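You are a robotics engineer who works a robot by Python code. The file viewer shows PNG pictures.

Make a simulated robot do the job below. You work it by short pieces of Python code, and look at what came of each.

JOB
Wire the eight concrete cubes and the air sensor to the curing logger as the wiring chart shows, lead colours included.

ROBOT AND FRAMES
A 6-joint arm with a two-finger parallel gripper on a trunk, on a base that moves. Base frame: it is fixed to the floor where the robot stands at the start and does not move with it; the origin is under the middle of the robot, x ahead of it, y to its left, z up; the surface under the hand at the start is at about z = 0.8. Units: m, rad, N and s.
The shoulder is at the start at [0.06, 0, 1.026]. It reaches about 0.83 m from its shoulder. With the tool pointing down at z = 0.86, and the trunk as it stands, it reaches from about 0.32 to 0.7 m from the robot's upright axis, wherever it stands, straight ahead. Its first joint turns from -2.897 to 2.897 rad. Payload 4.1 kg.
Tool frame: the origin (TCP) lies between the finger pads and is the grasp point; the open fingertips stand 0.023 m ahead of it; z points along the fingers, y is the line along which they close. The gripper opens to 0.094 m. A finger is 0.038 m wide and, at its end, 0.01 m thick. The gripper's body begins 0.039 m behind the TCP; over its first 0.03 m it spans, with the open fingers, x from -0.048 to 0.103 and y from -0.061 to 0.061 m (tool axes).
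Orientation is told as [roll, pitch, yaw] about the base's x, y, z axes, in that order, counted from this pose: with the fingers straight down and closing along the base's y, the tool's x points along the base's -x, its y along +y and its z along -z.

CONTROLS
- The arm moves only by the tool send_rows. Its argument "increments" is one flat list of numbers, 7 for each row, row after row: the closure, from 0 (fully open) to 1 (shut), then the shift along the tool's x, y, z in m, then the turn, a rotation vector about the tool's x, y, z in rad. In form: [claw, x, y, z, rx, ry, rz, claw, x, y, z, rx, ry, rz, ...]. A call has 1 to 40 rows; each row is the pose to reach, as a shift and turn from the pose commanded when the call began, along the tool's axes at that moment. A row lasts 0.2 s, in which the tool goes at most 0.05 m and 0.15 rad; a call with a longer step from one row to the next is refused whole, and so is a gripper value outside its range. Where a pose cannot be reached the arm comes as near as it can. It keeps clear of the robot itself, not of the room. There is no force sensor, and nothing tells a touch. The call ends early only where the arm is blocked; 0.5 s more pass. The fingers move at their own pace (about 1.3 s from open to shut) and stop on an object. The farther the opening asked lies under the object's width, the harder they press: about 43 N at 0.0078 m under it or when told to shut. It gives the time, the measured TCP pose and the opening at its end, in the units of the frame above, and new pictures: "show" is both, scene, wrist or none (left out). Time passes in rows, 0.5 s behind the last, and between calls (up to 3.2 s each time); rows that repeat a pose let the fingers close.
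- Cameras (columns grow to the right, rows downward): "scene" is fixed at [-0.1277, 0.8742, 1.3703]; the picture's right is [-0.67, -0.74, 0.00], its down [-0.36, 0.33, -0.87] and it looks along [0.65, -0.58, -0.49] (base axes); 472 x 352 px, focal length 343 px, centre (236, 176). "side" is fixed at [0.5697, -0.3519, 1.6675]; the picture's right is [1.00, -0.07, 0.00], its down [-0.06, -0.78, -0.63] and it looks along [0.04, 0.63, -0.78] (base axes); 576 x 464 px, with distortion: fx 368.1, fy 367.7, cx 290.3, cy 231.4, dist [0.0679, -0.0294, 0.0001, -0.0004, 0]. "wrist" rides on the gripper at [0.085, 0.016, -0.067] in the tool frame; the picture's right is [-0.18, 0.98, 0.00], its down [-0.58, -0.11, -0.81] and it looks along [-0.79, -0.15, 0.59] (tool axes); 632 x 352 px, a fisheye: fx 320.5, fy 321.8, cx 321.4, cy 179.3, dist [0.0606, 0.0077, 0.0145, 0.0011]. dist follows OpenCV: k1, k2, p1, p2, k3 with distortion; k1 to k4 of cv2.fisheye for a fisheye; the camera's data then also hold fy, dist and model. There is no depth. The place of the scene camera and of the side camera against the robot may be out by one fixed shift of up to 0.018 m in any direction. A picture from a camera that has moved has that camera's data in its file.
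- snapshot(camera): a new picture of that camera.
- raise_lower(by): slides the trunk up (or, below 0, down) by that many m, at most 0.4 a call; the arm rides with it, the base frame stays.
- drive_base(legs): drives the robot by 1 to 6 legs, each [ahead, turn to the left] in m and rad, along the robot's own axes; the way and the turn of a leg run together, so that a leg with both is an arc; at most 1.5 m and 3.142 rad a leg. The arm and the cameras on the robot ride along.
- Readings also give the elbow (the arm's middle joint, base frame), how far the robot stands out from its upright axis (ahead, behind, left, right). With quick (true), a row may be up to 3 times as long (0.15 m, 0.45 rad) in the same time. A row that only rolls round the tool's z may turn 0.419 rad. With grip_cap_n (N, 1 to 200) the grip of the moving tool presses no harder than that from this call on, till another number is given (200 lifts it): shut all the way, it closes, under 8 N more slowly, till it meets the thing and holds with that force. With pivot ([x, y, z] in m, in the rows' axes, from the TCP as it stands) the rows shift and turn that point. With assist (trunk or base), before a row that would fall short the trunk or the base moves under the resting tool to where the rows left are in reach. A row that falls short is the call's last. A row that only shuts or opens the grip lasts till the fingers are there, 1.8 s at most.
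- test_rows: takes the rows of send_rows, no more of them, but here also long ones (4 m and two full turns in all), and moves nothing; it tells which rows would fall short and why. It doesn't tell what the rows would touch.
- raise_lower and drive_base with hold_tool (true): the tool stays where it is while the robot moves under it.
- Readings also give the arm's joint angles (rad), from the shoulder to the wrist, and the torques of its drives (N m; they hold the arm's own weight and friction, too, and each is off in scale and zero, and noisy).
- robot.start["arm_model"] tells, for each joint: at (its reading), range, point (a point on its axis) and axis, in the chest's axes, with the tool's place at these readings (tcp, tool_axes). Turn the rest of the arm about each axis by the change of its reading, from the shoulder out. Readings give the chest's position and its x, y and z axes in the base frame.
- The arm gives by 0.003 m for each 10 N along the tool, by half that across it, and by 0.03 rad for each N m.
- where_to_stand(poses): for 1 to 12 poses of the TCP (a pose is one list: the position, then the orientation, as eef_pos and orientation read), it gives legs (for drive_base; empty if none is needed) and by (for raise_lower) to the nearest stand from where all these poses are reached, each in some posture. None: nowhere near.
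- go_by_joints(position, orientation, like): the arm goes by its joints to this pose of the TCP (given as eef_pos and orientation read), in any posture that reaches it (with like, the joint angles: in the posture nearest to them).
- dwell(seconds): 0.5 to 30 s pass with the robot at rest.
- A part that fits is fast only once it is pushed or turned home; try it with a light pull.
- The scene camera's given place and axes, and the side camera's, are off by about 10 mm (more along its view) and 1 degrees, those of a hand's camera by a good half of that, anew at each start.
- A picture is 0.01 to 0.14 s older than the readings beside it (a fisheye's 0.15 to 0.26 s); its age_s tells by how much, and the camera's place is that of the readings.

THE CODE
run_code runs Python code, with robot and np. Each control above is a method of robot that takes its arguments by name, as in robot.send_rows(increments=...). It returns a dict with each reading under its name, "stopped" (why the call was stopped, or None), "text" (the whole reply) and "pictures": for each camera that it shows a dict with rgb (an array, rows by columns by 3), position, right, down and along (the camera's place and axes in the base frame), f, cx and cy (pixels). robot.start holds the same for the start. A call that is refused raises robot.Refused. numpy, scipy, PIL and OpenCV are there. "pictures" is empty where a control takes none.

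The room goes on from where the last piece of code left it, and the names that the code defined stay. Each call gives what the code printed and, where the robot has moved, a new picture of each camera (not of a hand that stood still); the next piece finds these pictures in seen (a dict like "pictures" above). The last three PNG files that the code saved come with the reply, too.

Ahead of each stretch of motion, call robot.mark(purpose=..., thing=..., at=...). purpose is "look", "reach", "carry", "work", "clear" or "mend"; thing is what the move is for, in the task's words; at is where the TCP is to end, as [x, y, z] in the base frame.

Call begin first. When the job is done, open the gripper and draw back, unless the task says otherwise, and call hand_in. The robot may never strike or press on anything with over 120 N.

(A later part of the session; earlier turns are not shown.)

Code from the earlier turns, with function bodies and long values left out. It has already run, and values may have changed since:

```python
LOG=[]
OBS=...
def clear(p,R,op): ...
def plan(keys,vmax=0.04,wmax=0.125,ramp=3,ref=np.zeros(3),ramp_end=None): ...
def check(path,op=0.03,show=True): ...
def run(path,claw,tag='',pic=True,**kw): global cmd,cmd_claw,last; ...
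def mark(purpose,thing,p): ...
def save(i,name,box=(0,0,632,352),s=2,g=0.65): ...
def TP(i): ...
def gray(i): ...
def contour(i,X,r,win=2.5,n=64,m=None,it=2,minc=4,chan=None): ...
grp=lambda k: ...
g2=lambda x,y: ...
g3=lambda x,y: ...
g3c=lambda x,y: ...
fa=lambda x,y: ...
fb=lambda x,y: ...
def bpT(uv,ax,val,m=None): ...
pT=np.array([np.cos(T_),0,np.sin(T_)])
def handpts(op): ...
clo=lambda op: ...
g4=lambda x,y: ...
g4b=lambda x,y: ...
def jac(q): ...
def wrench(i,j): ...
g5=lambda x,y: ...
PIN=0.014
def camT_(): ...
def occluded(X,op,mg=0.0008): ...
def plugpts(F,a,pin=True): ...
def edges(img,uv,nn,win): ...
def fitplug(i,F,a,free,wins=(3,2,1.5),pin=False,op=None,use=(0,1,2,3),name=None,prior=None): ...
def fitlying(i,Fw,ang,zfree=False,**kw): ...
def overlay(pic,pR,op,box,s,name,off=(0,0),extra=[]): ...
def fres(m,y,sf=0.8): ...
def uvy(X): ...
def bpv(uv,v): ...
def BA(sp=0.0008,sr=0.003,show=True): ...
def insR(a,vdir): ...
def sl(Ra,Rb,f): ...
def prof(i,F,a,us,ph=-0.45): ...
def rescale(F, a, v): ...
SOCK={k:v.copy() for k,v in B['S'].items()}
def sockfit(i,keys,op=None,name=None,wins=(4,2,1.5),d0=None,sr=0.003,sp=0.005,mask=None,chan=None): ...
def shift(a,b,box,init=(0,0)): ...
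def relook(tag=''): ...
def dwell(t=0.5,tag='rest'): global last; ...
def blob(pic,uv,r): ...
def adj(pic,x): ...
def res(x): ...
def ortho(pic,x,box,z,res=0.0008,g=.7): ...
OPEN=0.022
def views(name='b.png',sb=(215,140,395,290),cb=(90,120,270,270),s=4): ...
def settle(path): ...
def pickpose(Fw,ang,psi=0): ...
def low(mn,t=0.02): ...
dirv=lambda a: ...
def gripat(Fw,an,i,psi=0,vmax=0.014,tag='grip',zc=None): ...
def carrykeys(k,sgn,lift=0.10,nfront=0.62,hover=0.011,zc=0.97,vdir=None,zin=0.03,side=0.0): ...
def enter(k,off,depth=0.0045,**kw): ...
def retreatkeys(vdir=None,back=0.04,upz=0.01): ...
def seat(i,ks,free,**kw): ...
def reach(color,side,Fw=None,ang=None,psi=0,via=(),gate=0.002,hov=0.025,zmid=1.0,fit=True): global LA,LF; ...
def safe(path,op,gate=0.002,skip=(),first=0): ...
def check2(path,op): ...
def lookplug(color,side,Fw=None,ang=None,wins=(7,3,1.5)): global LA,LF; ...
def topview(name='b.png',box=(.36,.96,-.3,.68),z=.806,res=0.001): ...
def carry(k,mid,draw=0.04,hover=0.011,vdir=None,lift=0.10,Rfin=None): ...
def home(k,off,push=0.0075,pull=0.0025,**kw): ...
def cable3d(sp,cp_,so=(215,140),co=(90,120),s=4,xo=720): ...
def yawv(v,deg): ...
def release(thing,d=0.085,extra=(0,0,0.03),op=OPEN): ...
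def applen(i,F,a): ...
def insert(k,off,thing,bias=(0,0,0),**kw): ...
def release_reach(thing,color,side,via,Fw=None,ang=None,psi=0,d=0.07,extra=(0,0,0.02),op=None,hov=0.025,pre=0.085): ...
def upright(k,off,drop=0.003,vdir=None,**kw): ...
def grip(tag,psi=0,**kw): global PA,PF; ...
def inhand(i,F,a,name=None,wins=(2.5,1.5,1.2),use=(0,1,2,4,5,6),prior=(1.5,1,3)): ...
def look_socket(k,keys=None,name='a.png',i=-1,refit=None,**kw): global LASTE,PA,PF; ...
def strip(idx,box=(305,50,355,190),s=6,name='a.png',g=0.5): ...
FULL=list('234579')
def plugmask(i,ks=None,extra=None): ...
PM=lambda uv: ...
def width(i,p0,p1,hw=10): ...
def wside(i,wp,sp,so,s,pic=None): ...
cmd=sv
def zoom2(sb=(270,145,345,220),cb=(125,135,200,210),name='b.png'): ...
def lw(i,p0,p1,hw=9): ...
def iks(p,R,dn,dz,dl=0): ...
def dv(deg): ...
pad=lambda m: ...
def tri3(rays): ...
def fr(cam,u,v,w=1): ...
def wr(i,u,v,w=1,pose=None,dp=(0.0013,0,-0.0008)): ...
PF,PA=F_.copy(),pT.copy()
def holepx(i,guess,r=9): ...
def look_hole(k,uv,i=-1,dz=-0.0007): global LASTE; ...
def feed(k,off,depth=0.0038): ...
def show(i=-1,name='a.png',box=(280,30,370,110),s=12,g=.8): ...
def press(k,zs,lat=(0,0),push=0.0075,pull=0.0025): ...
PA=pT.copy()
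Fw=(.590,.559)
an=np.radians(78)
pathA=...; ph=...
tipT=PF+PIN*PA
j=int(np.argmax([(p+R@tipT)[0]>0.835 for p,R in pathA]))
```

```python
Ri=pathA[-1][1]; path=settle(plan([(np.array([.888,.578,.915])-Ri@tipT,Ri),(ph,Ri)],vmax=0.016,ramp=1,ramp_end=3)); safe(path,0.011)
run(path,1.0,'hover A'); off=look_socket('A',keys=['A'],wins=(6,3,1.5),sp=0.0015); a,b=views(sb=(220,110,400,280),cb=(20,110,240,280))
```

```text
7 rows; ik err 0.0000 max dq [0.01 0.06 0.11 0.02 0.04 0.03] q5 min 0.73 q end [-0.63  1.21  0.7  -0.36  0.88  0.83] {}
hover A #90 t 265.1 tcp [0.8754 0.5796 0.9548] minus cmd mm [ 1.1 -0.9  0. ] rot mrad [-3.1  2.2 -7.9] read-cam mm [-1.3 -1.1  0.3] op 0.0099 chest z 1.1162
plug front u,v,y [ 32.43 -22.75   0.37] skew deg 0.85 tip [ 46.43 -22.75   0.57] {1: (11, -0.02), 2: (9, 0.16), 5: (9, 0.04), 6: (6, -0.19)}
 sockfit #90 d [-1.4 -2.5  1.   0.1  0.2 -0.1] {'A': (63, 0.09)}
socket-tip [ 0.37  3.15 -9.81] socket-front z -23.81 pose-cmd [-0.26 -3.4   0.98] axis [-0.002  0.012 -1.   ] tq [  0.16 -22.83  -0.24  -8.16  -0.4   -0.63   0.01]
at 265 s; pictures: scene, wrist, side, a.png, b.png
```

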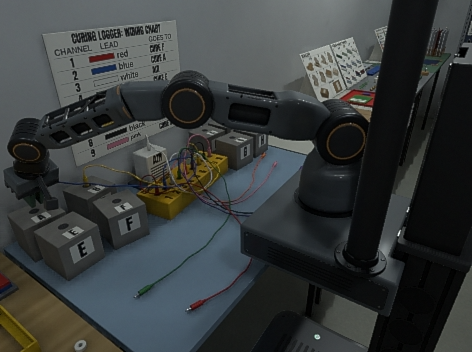

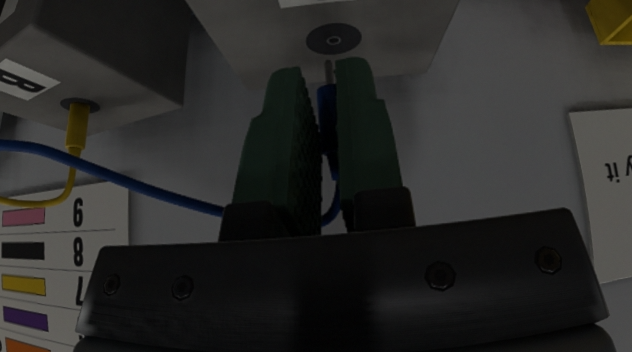

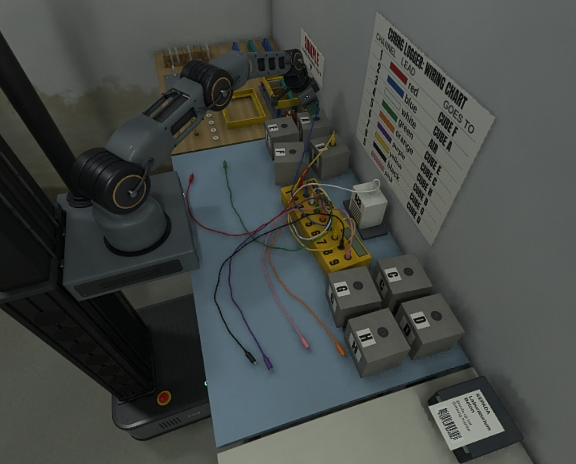

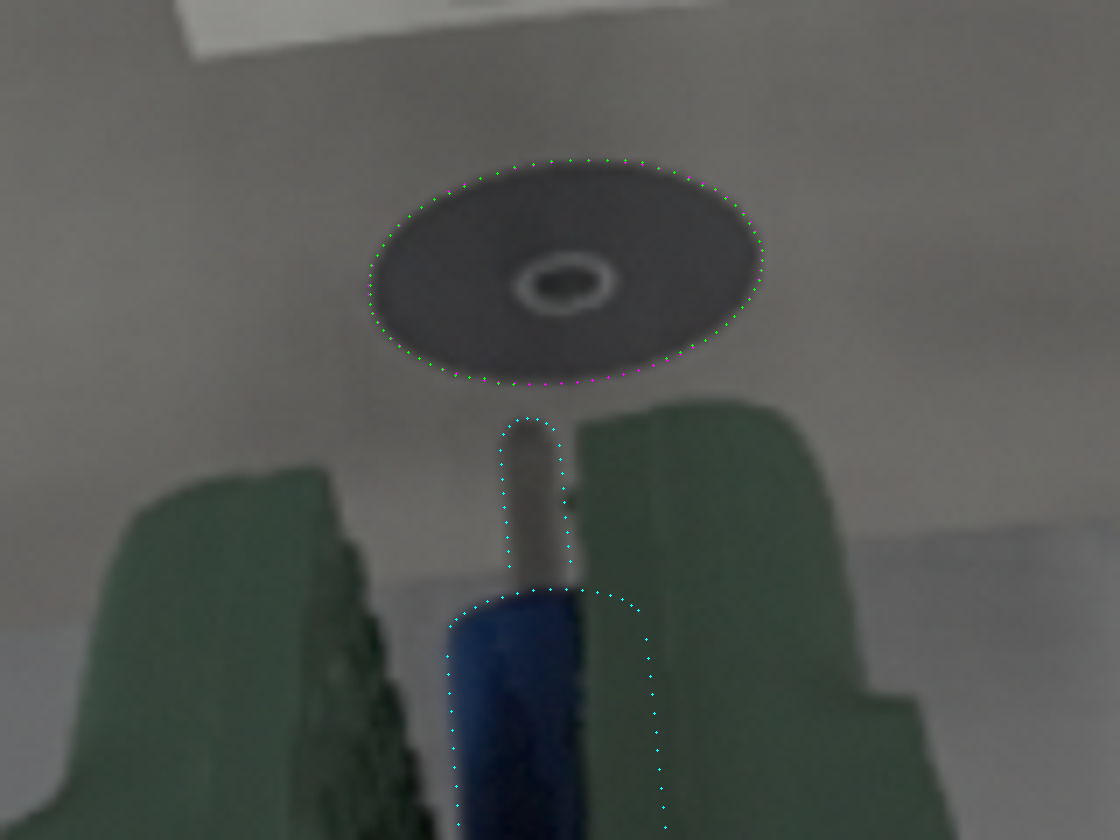

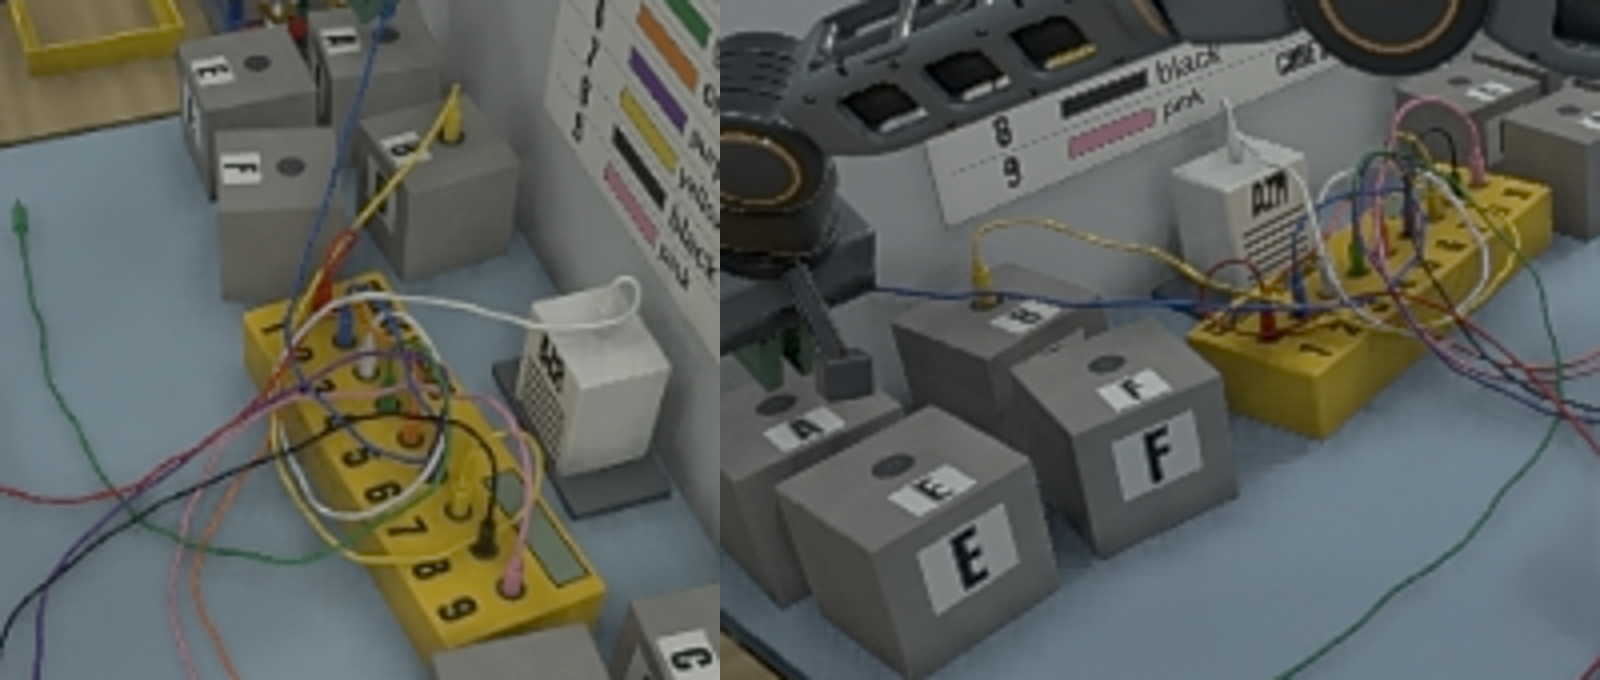

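```python
PA=pT.copy(); PF[1]=0.0004
off=insert('A',off*np.array([1,0.92,1])+[0,0,-0.0004],'blue plug into cube A',keys=['A'],sp=0.002); save(-1,'b.png',(150,0,582,230),3.4)
```

```text
enter A #91 t 266.1 tcp [0.8744 0.581  0.9409] minus cmd mm [-0.3 -2.4  1. ] rot mrad [-4.   2.4 -6.5] read-cam mm [-0.3 -1.5  1.2] op 0.0103 chest z 1.1162
plug front u,v,y [ 32.52 -22.75   0.39] skew deg 1.06 tip [ 46.52 -22.75   0.65] {1: (11, 0.03), 2: (9, 0.05), 5: (8, -0.06), 6: (4, -0.21)}
 sockfit #91 d [ 0.   1.1 -0.1  0.1 -0.   0. ] {'A': (6, 0.38)}
socket-tip [-0.03 -1.63  5.2 ] socket-front z -8.80 pose-cmd [-0.22 -1.35  0.85] axis [-0.002 -0.004 -1.   ] tq [  1.16 -20.96  -0.13  -7.45  -0.4   -0.64   0.03]
NOT ENTERED?
at 266 s; pictures: scene, wrist, side, a.png, b.png
```

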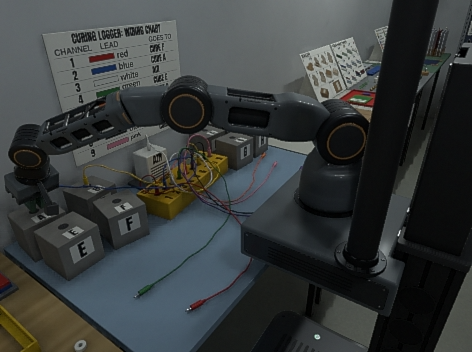

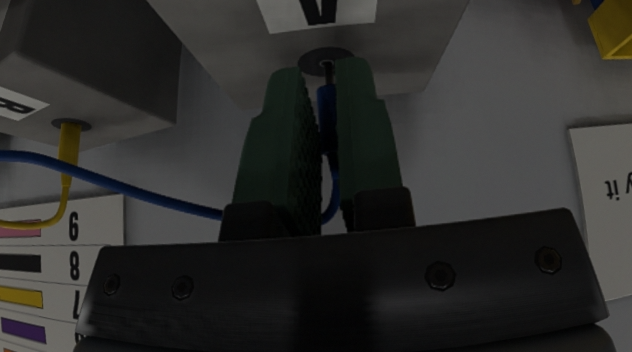

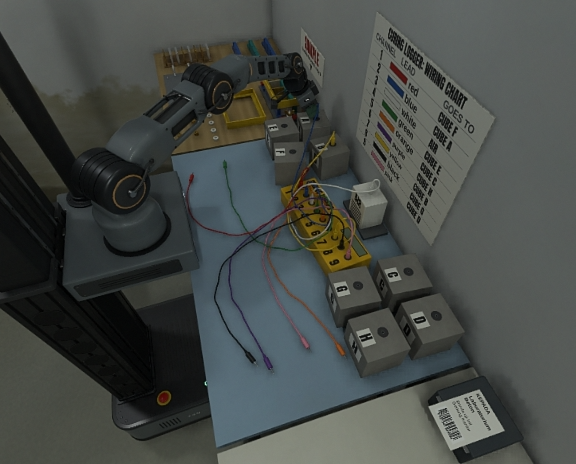

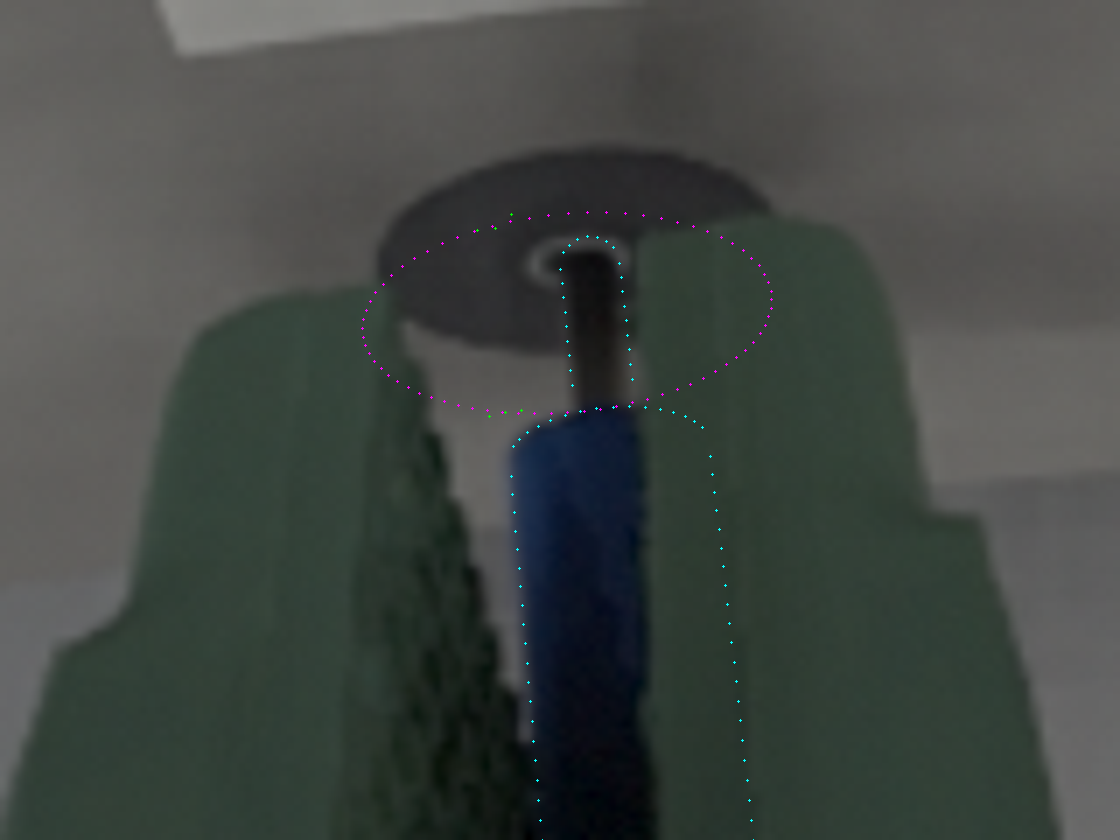

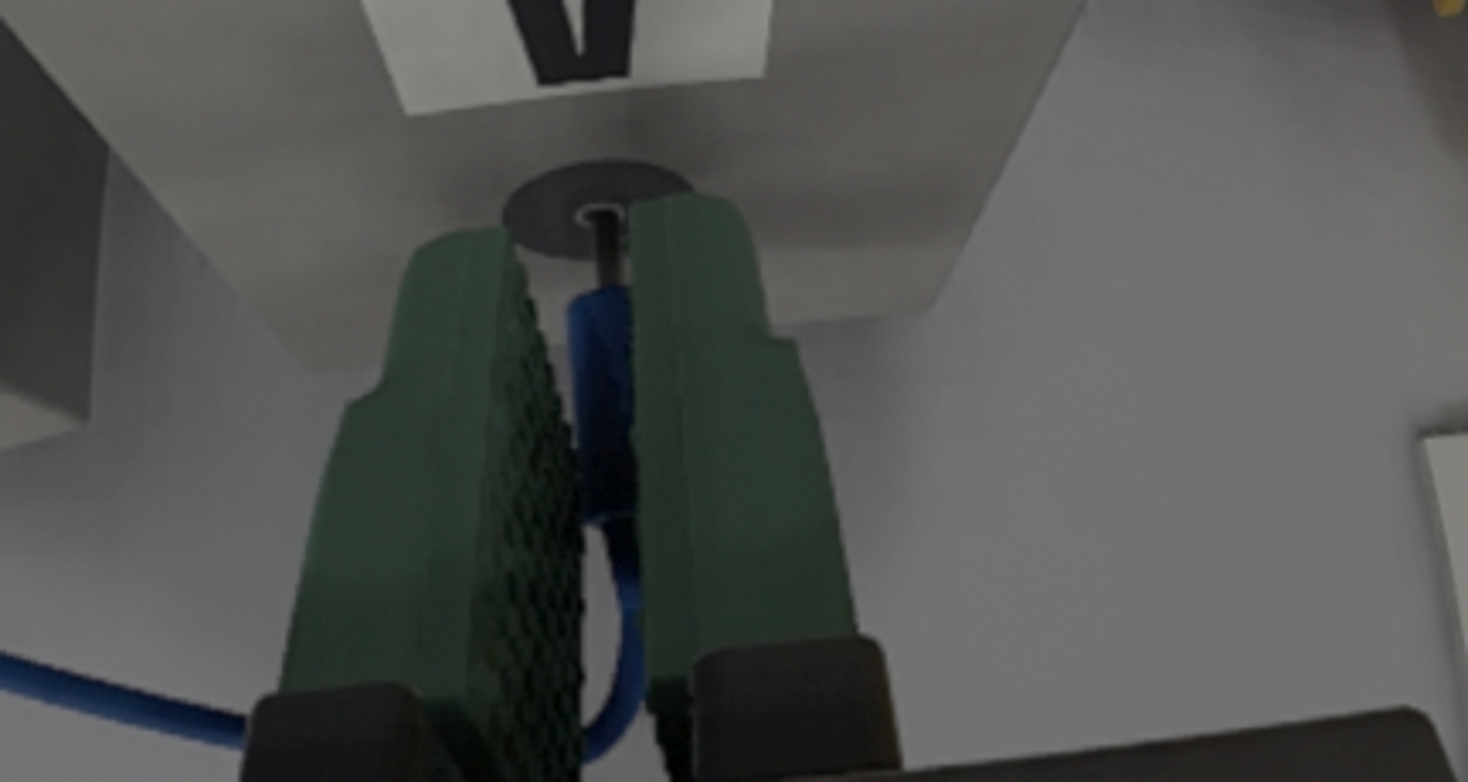

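```python
off=look_socket('A',keys=['A'],wins=(5,2.5,1.5),sp=0.004,d0=(-0.001,-0.0005,0.003)); show(-1,'b.png',g=.55)
```

```text
plug front u,v,y [ 32.52 -22.75   0.39] skew deg 1.06 tip [ 46.52 -22.75   0.65] {1: (11, 0.03), 2: (9, 0.05), 5: (8, -0.06), 6: (4, -0.21)}
 sockfit #91 d [ 1.4 -0.   3.1 -0.4 -0.1 -0. ] {'A': (31, 0.12)}
socket-tip [-1.42 -0.47  1.99] socket-front z -12.01 pose-cmd [ 1.16 -2.48  4.06] axis [-0.002 -0.004 -1.   ] tq [  1.16 -20.96  -0.13  -7.45  -0.4   -0.64   0.03]
at 266 s; pictures: a.png, b.png
```

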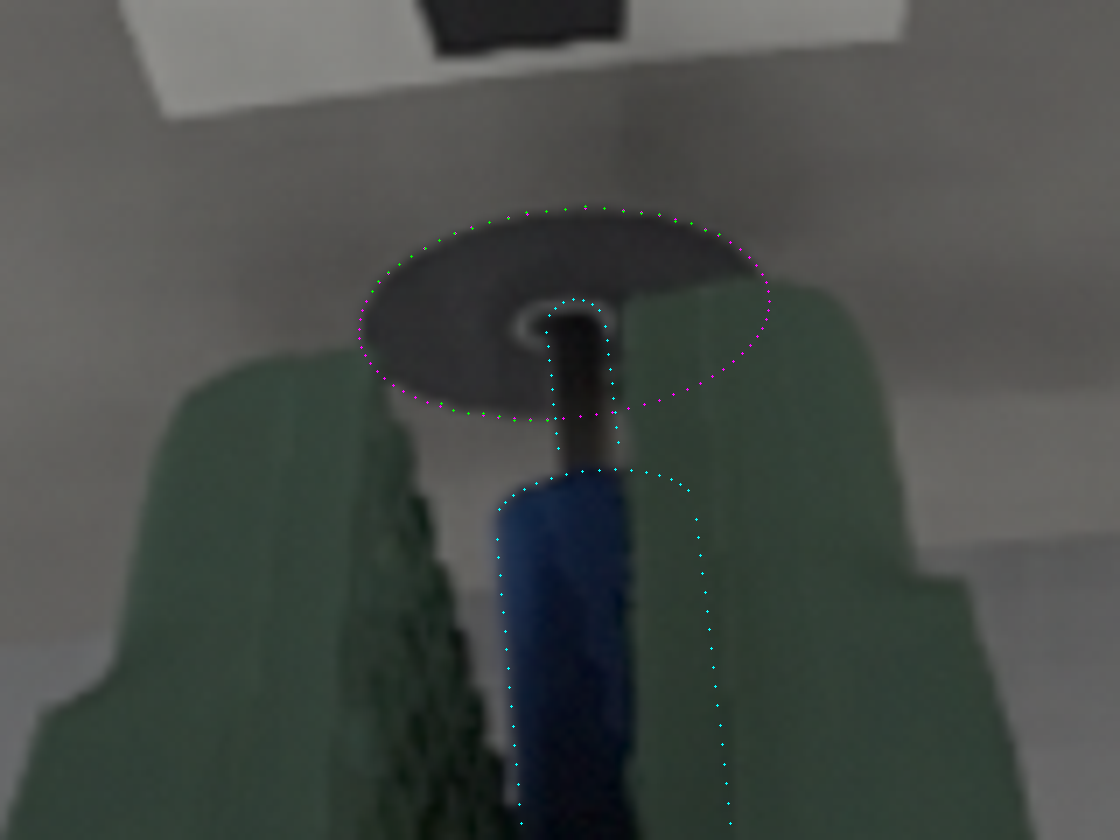

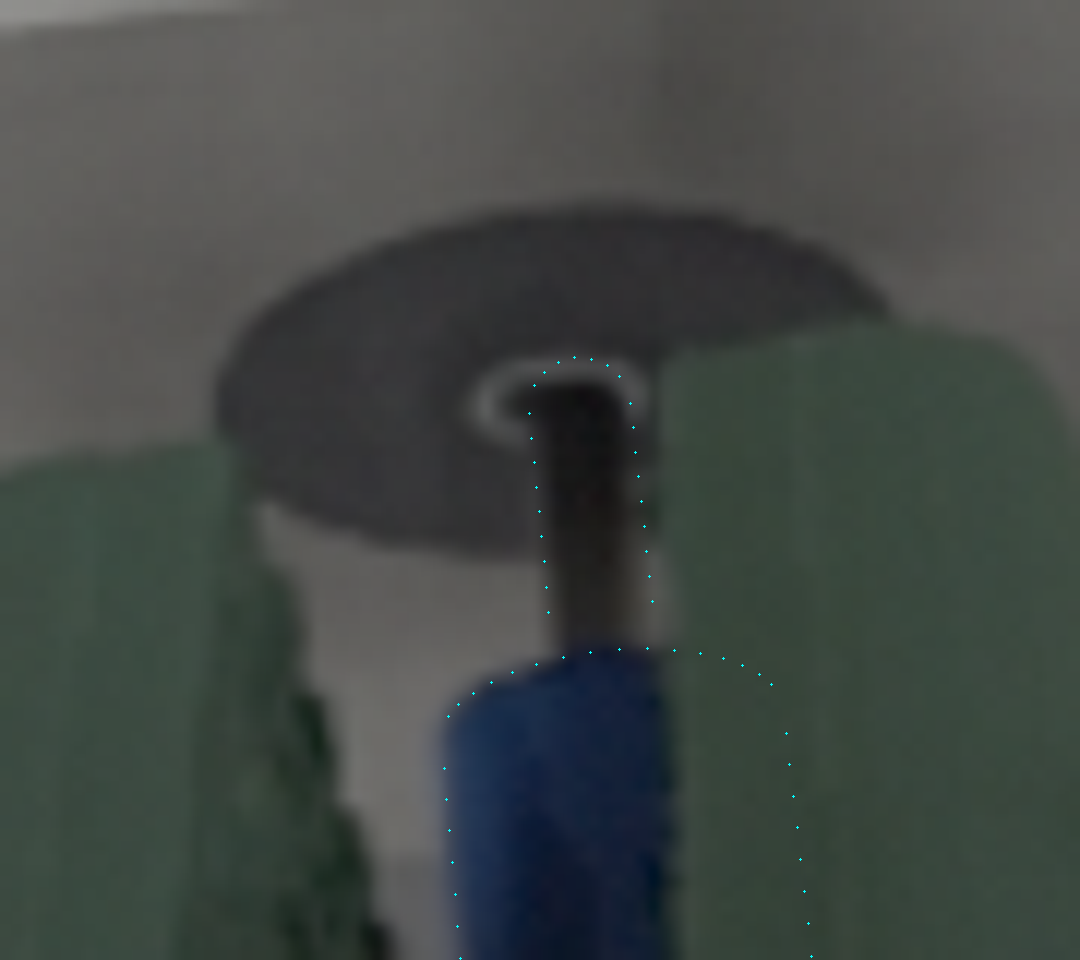

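```python
t0=cmd[0].copy(); R_=cmd[1]; lat=np.array([-0.0007,-0.0008,0])
run([(t0+lat+[0,0,0.0],R_),(t0+lat+[0,0,-0.0012],R_),(t0+lat+[0,0,-0.0022],R_),(t0+lat+[0,0,-0.0022],R_)],1.0,'enter A')
off=look_socket('A',keys=['A'],wins=(7,3,1.5),sp=0.003,d0=(0,-0.001,0.001)); show(-1,'b.png',g=.55)
```

```text
enter A #92 t 267.0 tcp [0.8745 0.5827 0.9399] minus cmd mm [0.5 0.1 2.2] rot mrad [-3.  0. -8.] read-cam mm [-0.9 -1.8 -0.6] op 0.0103 chest z 1.1162
plug front u,v,y [ 32.58 -22.75  -0.05] skew deg -0.25 tip [ 46.58 -22.75  -0.11] {1: (10, -0.04), 2: (7, -0.05), 5: (6, 0.44)}
 sockfit #92 d [-0.5 -1.6  0.4  0.1 -0.1 -0. ] {'A': (14, 0.09)}
socket-tip [ 0.32 -0.61  5.58] socket-front z -8.42 pose-cmd [ 0.01 -1.57  2.61] axis [ 0.    -0.003 -1.   ] tq [  0.82 -20.04  -0.1   -7.28  -0.2   -0.44  -0.02]
at 267 s; pictures: scene, wrist, side, a.png, b.png
```

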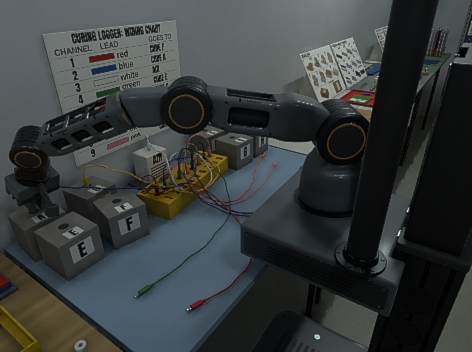

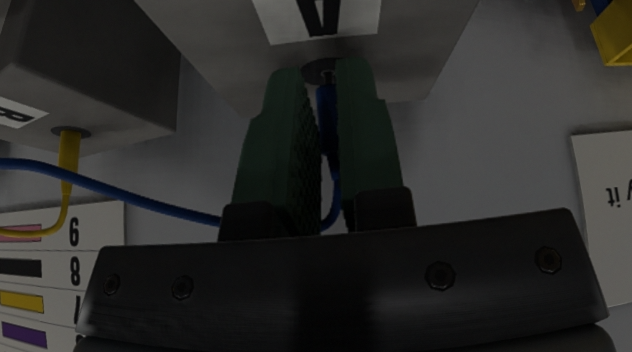

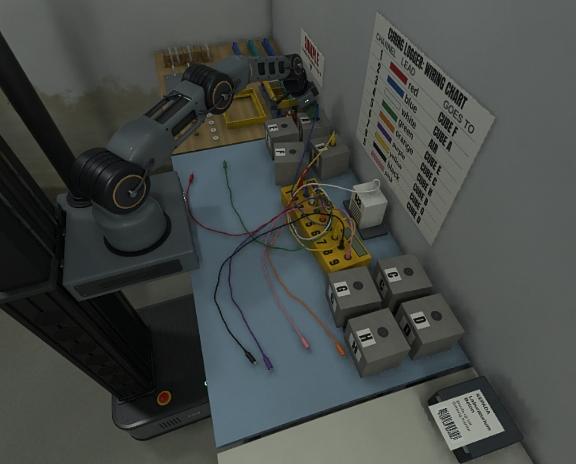

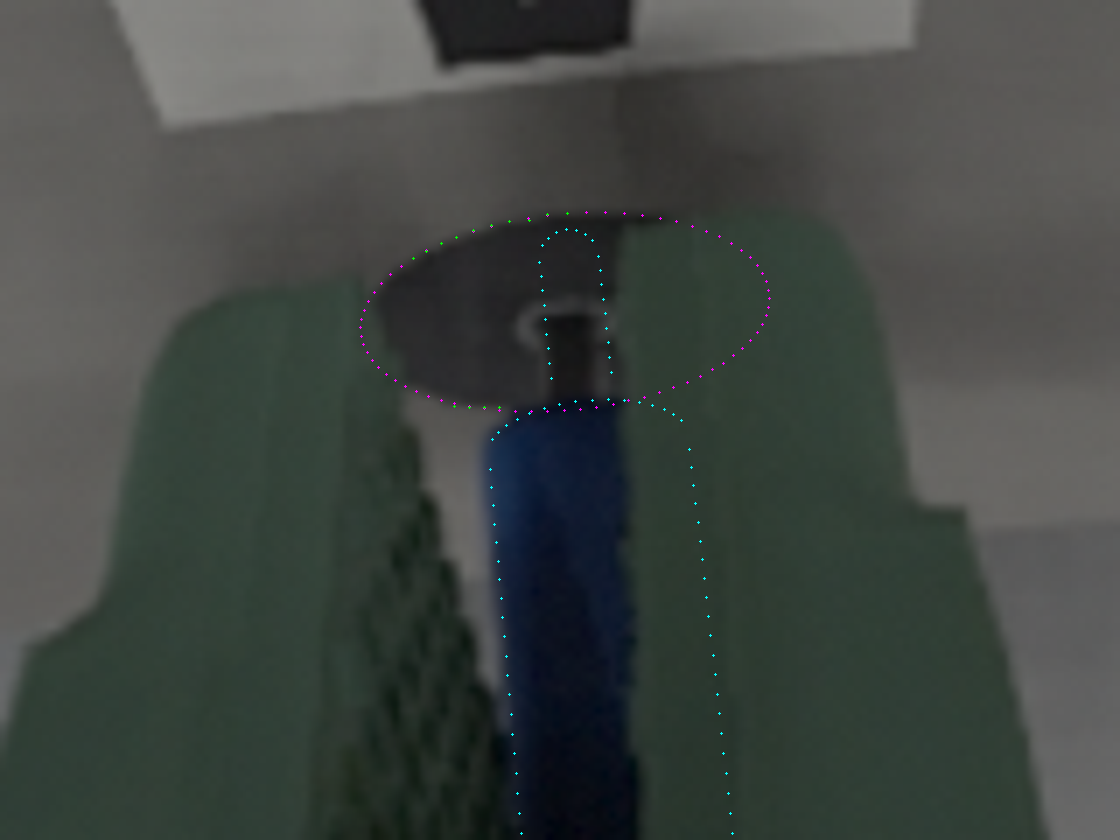

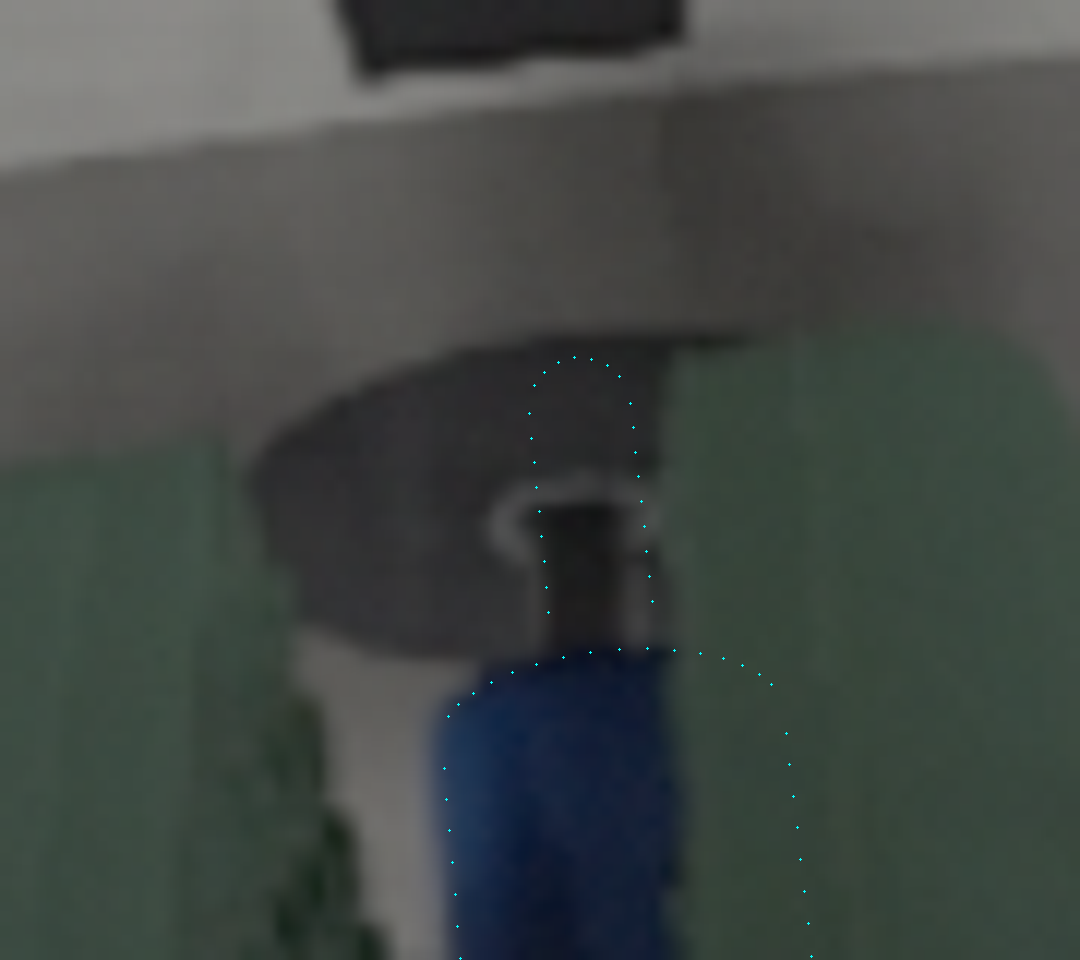

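```python
press('A',-0.0066,lat=(0.0001,-0.0002),push=0.0085,pull=0.0028)
off=look_socket('A',keys=['A'],wins=(7,3,1.5),sp=0.003,d0=(0,-0.001,0.0005)); show(-1,'b.png',box=(280,45,370,125),g=.55)
```

```text
home+pull A #93 t 269.0 tcp [0.8739 0.5811 0.9336] minus cmd mm [-0.1 -1.4 -0.3] rot mrad [-1.1  4.7 -5.8] read-cam mm [ 0.3 -0.2 -3. ] op 0.0102 chest z 1.1159
plug front u,v,y [ 32.15 -22.75  -0.46] skew deg -2.55 tip [ 46.13 -22.75  -1.09] {1: (9, 0.15), 2: (7, 0.0)}
 sockfit #93 d [-0.1 -0.4 -0.9  0.1  0.1 -0. ] {'A': (9, 0.04)}
socket-tip [ 0.68 -0.31 13.32] socket-front z -0.68 pose-cmd [-0.22 -1.81 -1.22] axis [-0.005 -0.001 -1.   ] tq [  2.31 -23.45  -0.08  -9.29  -0.66  -0.28  -0.04]
at 269 s; pictures: scene, wrist, side, a.png, b.png
```

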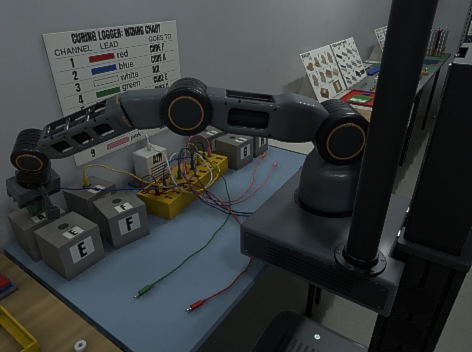

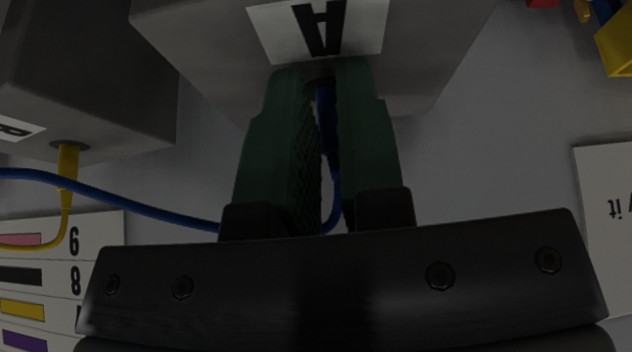

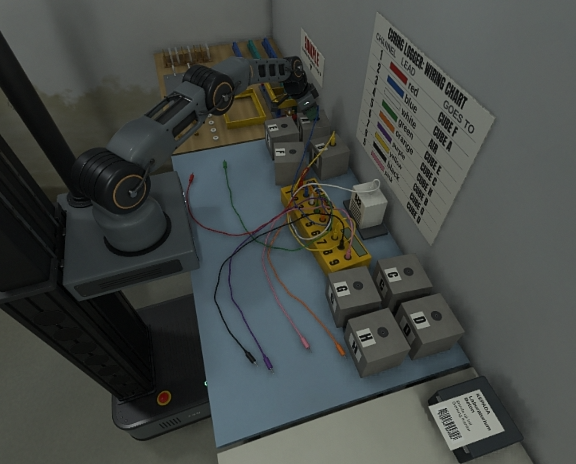

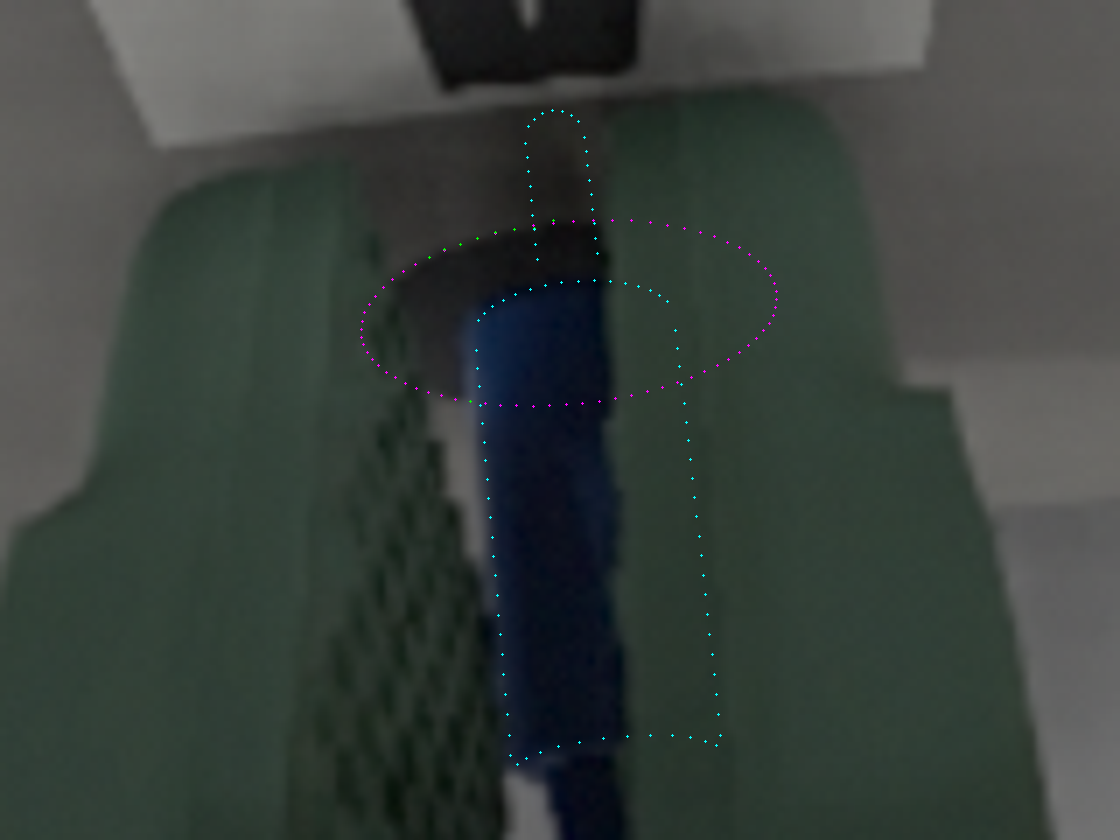

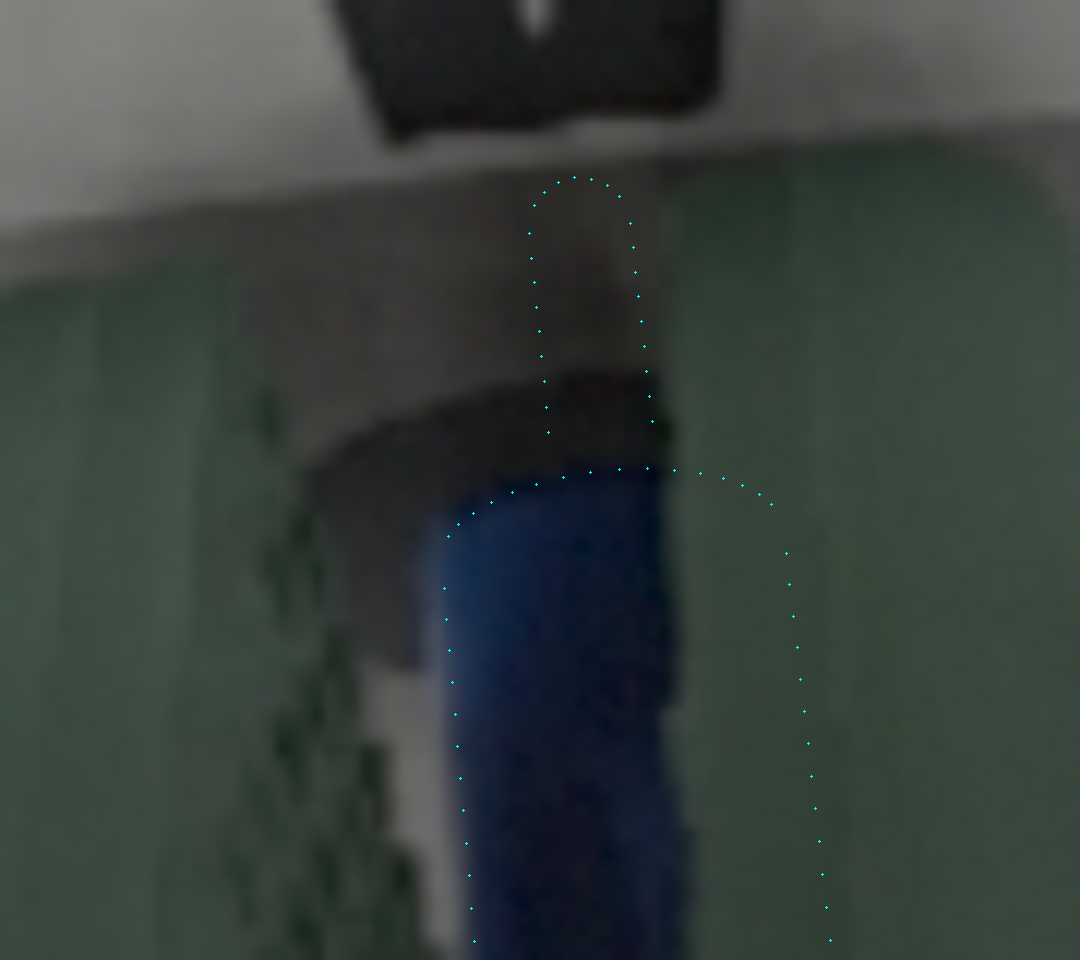

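```python
FULL.append('A')
a,b=topview('b.png',box=(.54,.80,-.28,.12),res=0.0004)
```

```text
at 269 s; pictures: b.png
```

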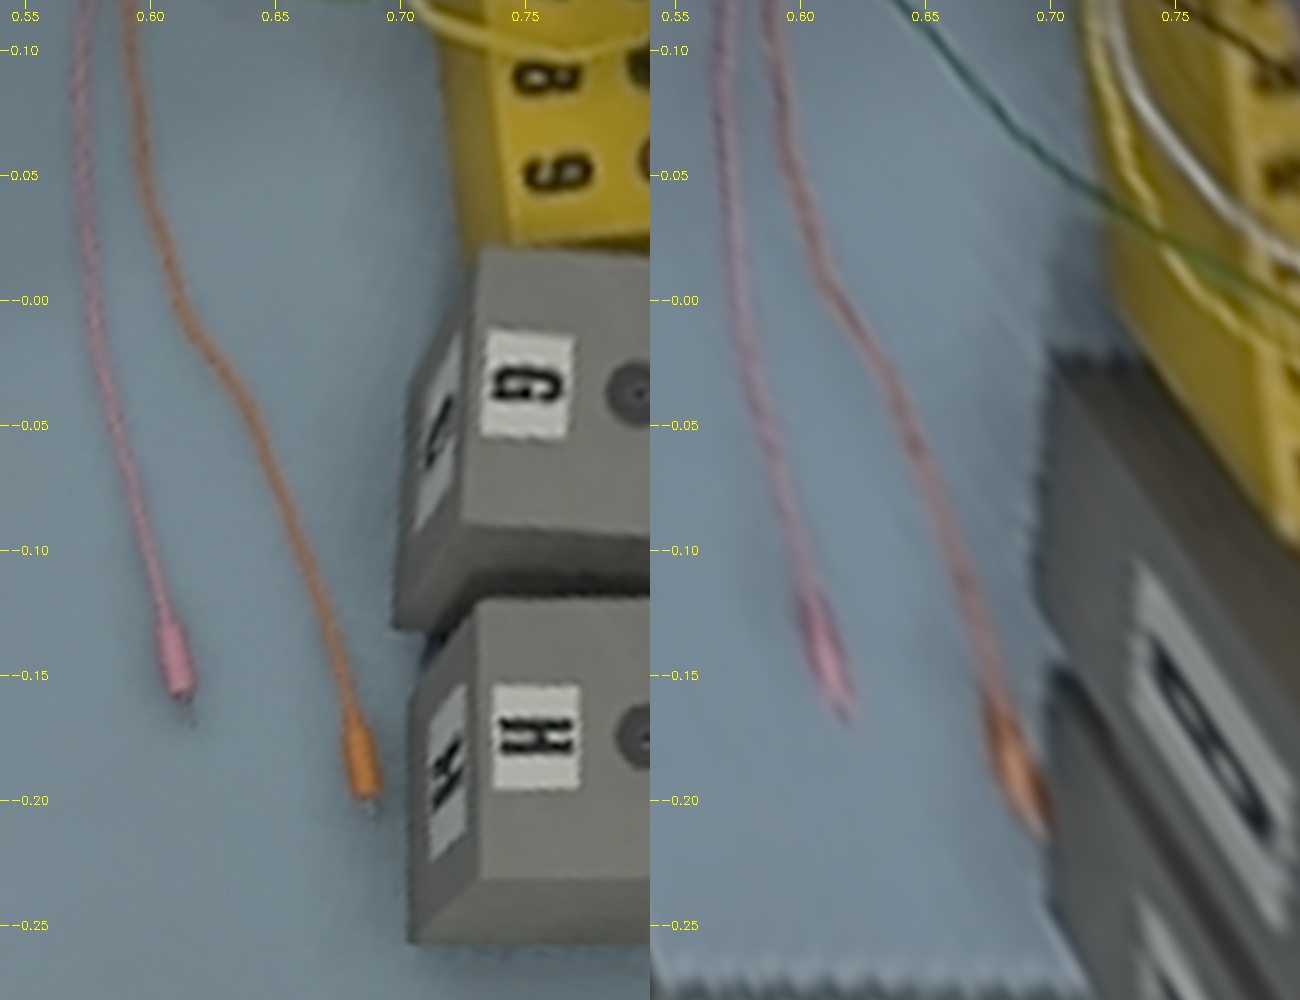

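```python
OBS['H']=(.754,-.2073,.05,.05,.9005,0); OBS['G']=(.7505,-.083,.05,.05,.9005,-0.07)
def pinchpose(X,deg):
    a=np.radians(deg); return pickpose(np.array(X)+0.021*np.array([np.cos(a),np.sin(a)]),a)
for X in [(.666,-.115),(.6605,-.10),(.655,-.085),(.646,-.06)]:
    for deg in (-70,-62,-55):
        p,R=pinchpose(X,deg); print(X,deg,{k:v for k,v in low(clear(p,R,0.018)).items() if 'table' not in k},iks(p,R,0,0)[1]<1e-4)
for Fw,deg in [((.66,-.152),-72),((.65,-.155),-75),((.655,-.165),-72)]:
    p,R=pickpose(Fw,np.radians(deg)); print(Fw,deg,{k:v for k,v in low(clear(p,R,OPEN),.03).items() if 'table' not in k})
```

```text
(0.666, -0.115) -70 {'fing-G': 0.0078, 'body-G': 0.0044} True
(0.666, -0.115) -62 {'fing-G': 0.0068, 'body-G': 0.0114} True
(0.666, -0.115) -55 {'fing-G': 0.0063, 'body-G': 0.0179} True
(0.6605, -0.1) -70 {'fing-G': 0.0143, 'body-G': 0.0109} True
(0.6605, -0.1) -62 {'fing-G': 0.0133, 'body-G': 0.0179} True
(0.6605, -0.1) -55 {'fing-G': 0.0128} True
(0.655, -0.085) -70 {'body-G': 0.0175} True
(0.655, -0.085) -62 {'fing-G': 0.0198} True
(0.655, -0.085) -55 {'fing-G': 0.0193} True
(0.646, -0.06) -70 {} True
(0.646, -0.06) -62 {} True
(0.646, -0.06) -55 {} True
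(0.66, -0.152) -72 {'fing-H': 0.0292, 'fing-G': 0.0204, 'body-G': 0.014}
(0.65, -0.155) -75 {'fing-G': 0.0286, 'body-G': 0.0203}
(0.655, -0.165) -72 {'fing-G': 0.0261, 'body-G': 0.0181}
at 269 s; pictures: none, as the robot has not moved
```

```python
def release_to(thing,thing2,pg,Rp,ang,via,d=0.07,extra=(0,0,0.015),op=OPEN,hov=0.025,pre=0.085,tag='hover'):
    zt=cmd[1][:,2]; k1=[(cmd[0]-0.035*zt,cmd[1]),(cmd[0]-d*zt+np.array(extra),sl(cmd[1],Rp,.02))]
    keys=k1+[(np.array(v[0],float),sl(cmd[1],Rp,v[1])) for v in via]+[(pg-0.015*dirv(ang)+[-0.004,0,pre],sl(cmd[1],Rp,.97)),(pg+[0,0,hov],Rp)]
    path=[(cmd[0].copy(),cmd[1])]+settle(plan(keys,vmax=0.04,wmax=0.13,ramp=3,ramp_end=4)); safe(path,op,first=2); check(path,op)
    j=int(np.argmin([np.linalg.norm(p-k1[1][0]) for p,R in path]))+1
    mark('clear',thing,path[j-1][0]); run(path[:j],clo(op),'released',pic=False)
    rest=settle(plan(keys[2:],vmax=0.04,wmax=0.13,ramp=1,ramp_end=4)); mark('reach',thing2,pg); run(rest,clo(op),tag)
XP=(.6605,-.10); pg,Rp=pinchpose(XP,-70)
release_to('blue plug in cube A','orange lead, behind its free plug',pg,Rp,np.radians(-70),via=[((.73,.43,1.07),.18),((.64,.15,1.06),.55),((.635,-.03,.99),.88)],op=0.019,tag='hover orange lead')
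OBS['pA']=(SOCK['A'][0],SOCK['A'][1],.0057,.0057,.899+.035,0)
save(-1,'a.png',(180,0,480,260),4); a,b=views(sb=(220,110,400,280),cb=(20,110,240,280))
```

```text
28 {'fing-G': 0.0139, 'body-G': 0.0109}
30 rows; ik err 0.0000 max dq [0.08 0.15 0.19 0.23 0.06 0.11] q5 min 0.78 q end [ 0.44  0.96  2.09 -2.3   1.03 -0.08] {'fing-G': 0.0139, 'fing-A': 0.0043, 'body-G': 0.0109}
hover orange lead #94 t 276.5 tcp [ 0.6534 -0.0914  0.857 ] minus cmd mm [-3.3 -1.8  2.4] rot mrad [ 0.2  3.7 -4.9] read-cam mm [ 0.4 -0.7  0.5] op 0.0191 chest z 1.1162
at 277 s; pictures: scene, wrist, side, a.png, b.png
```

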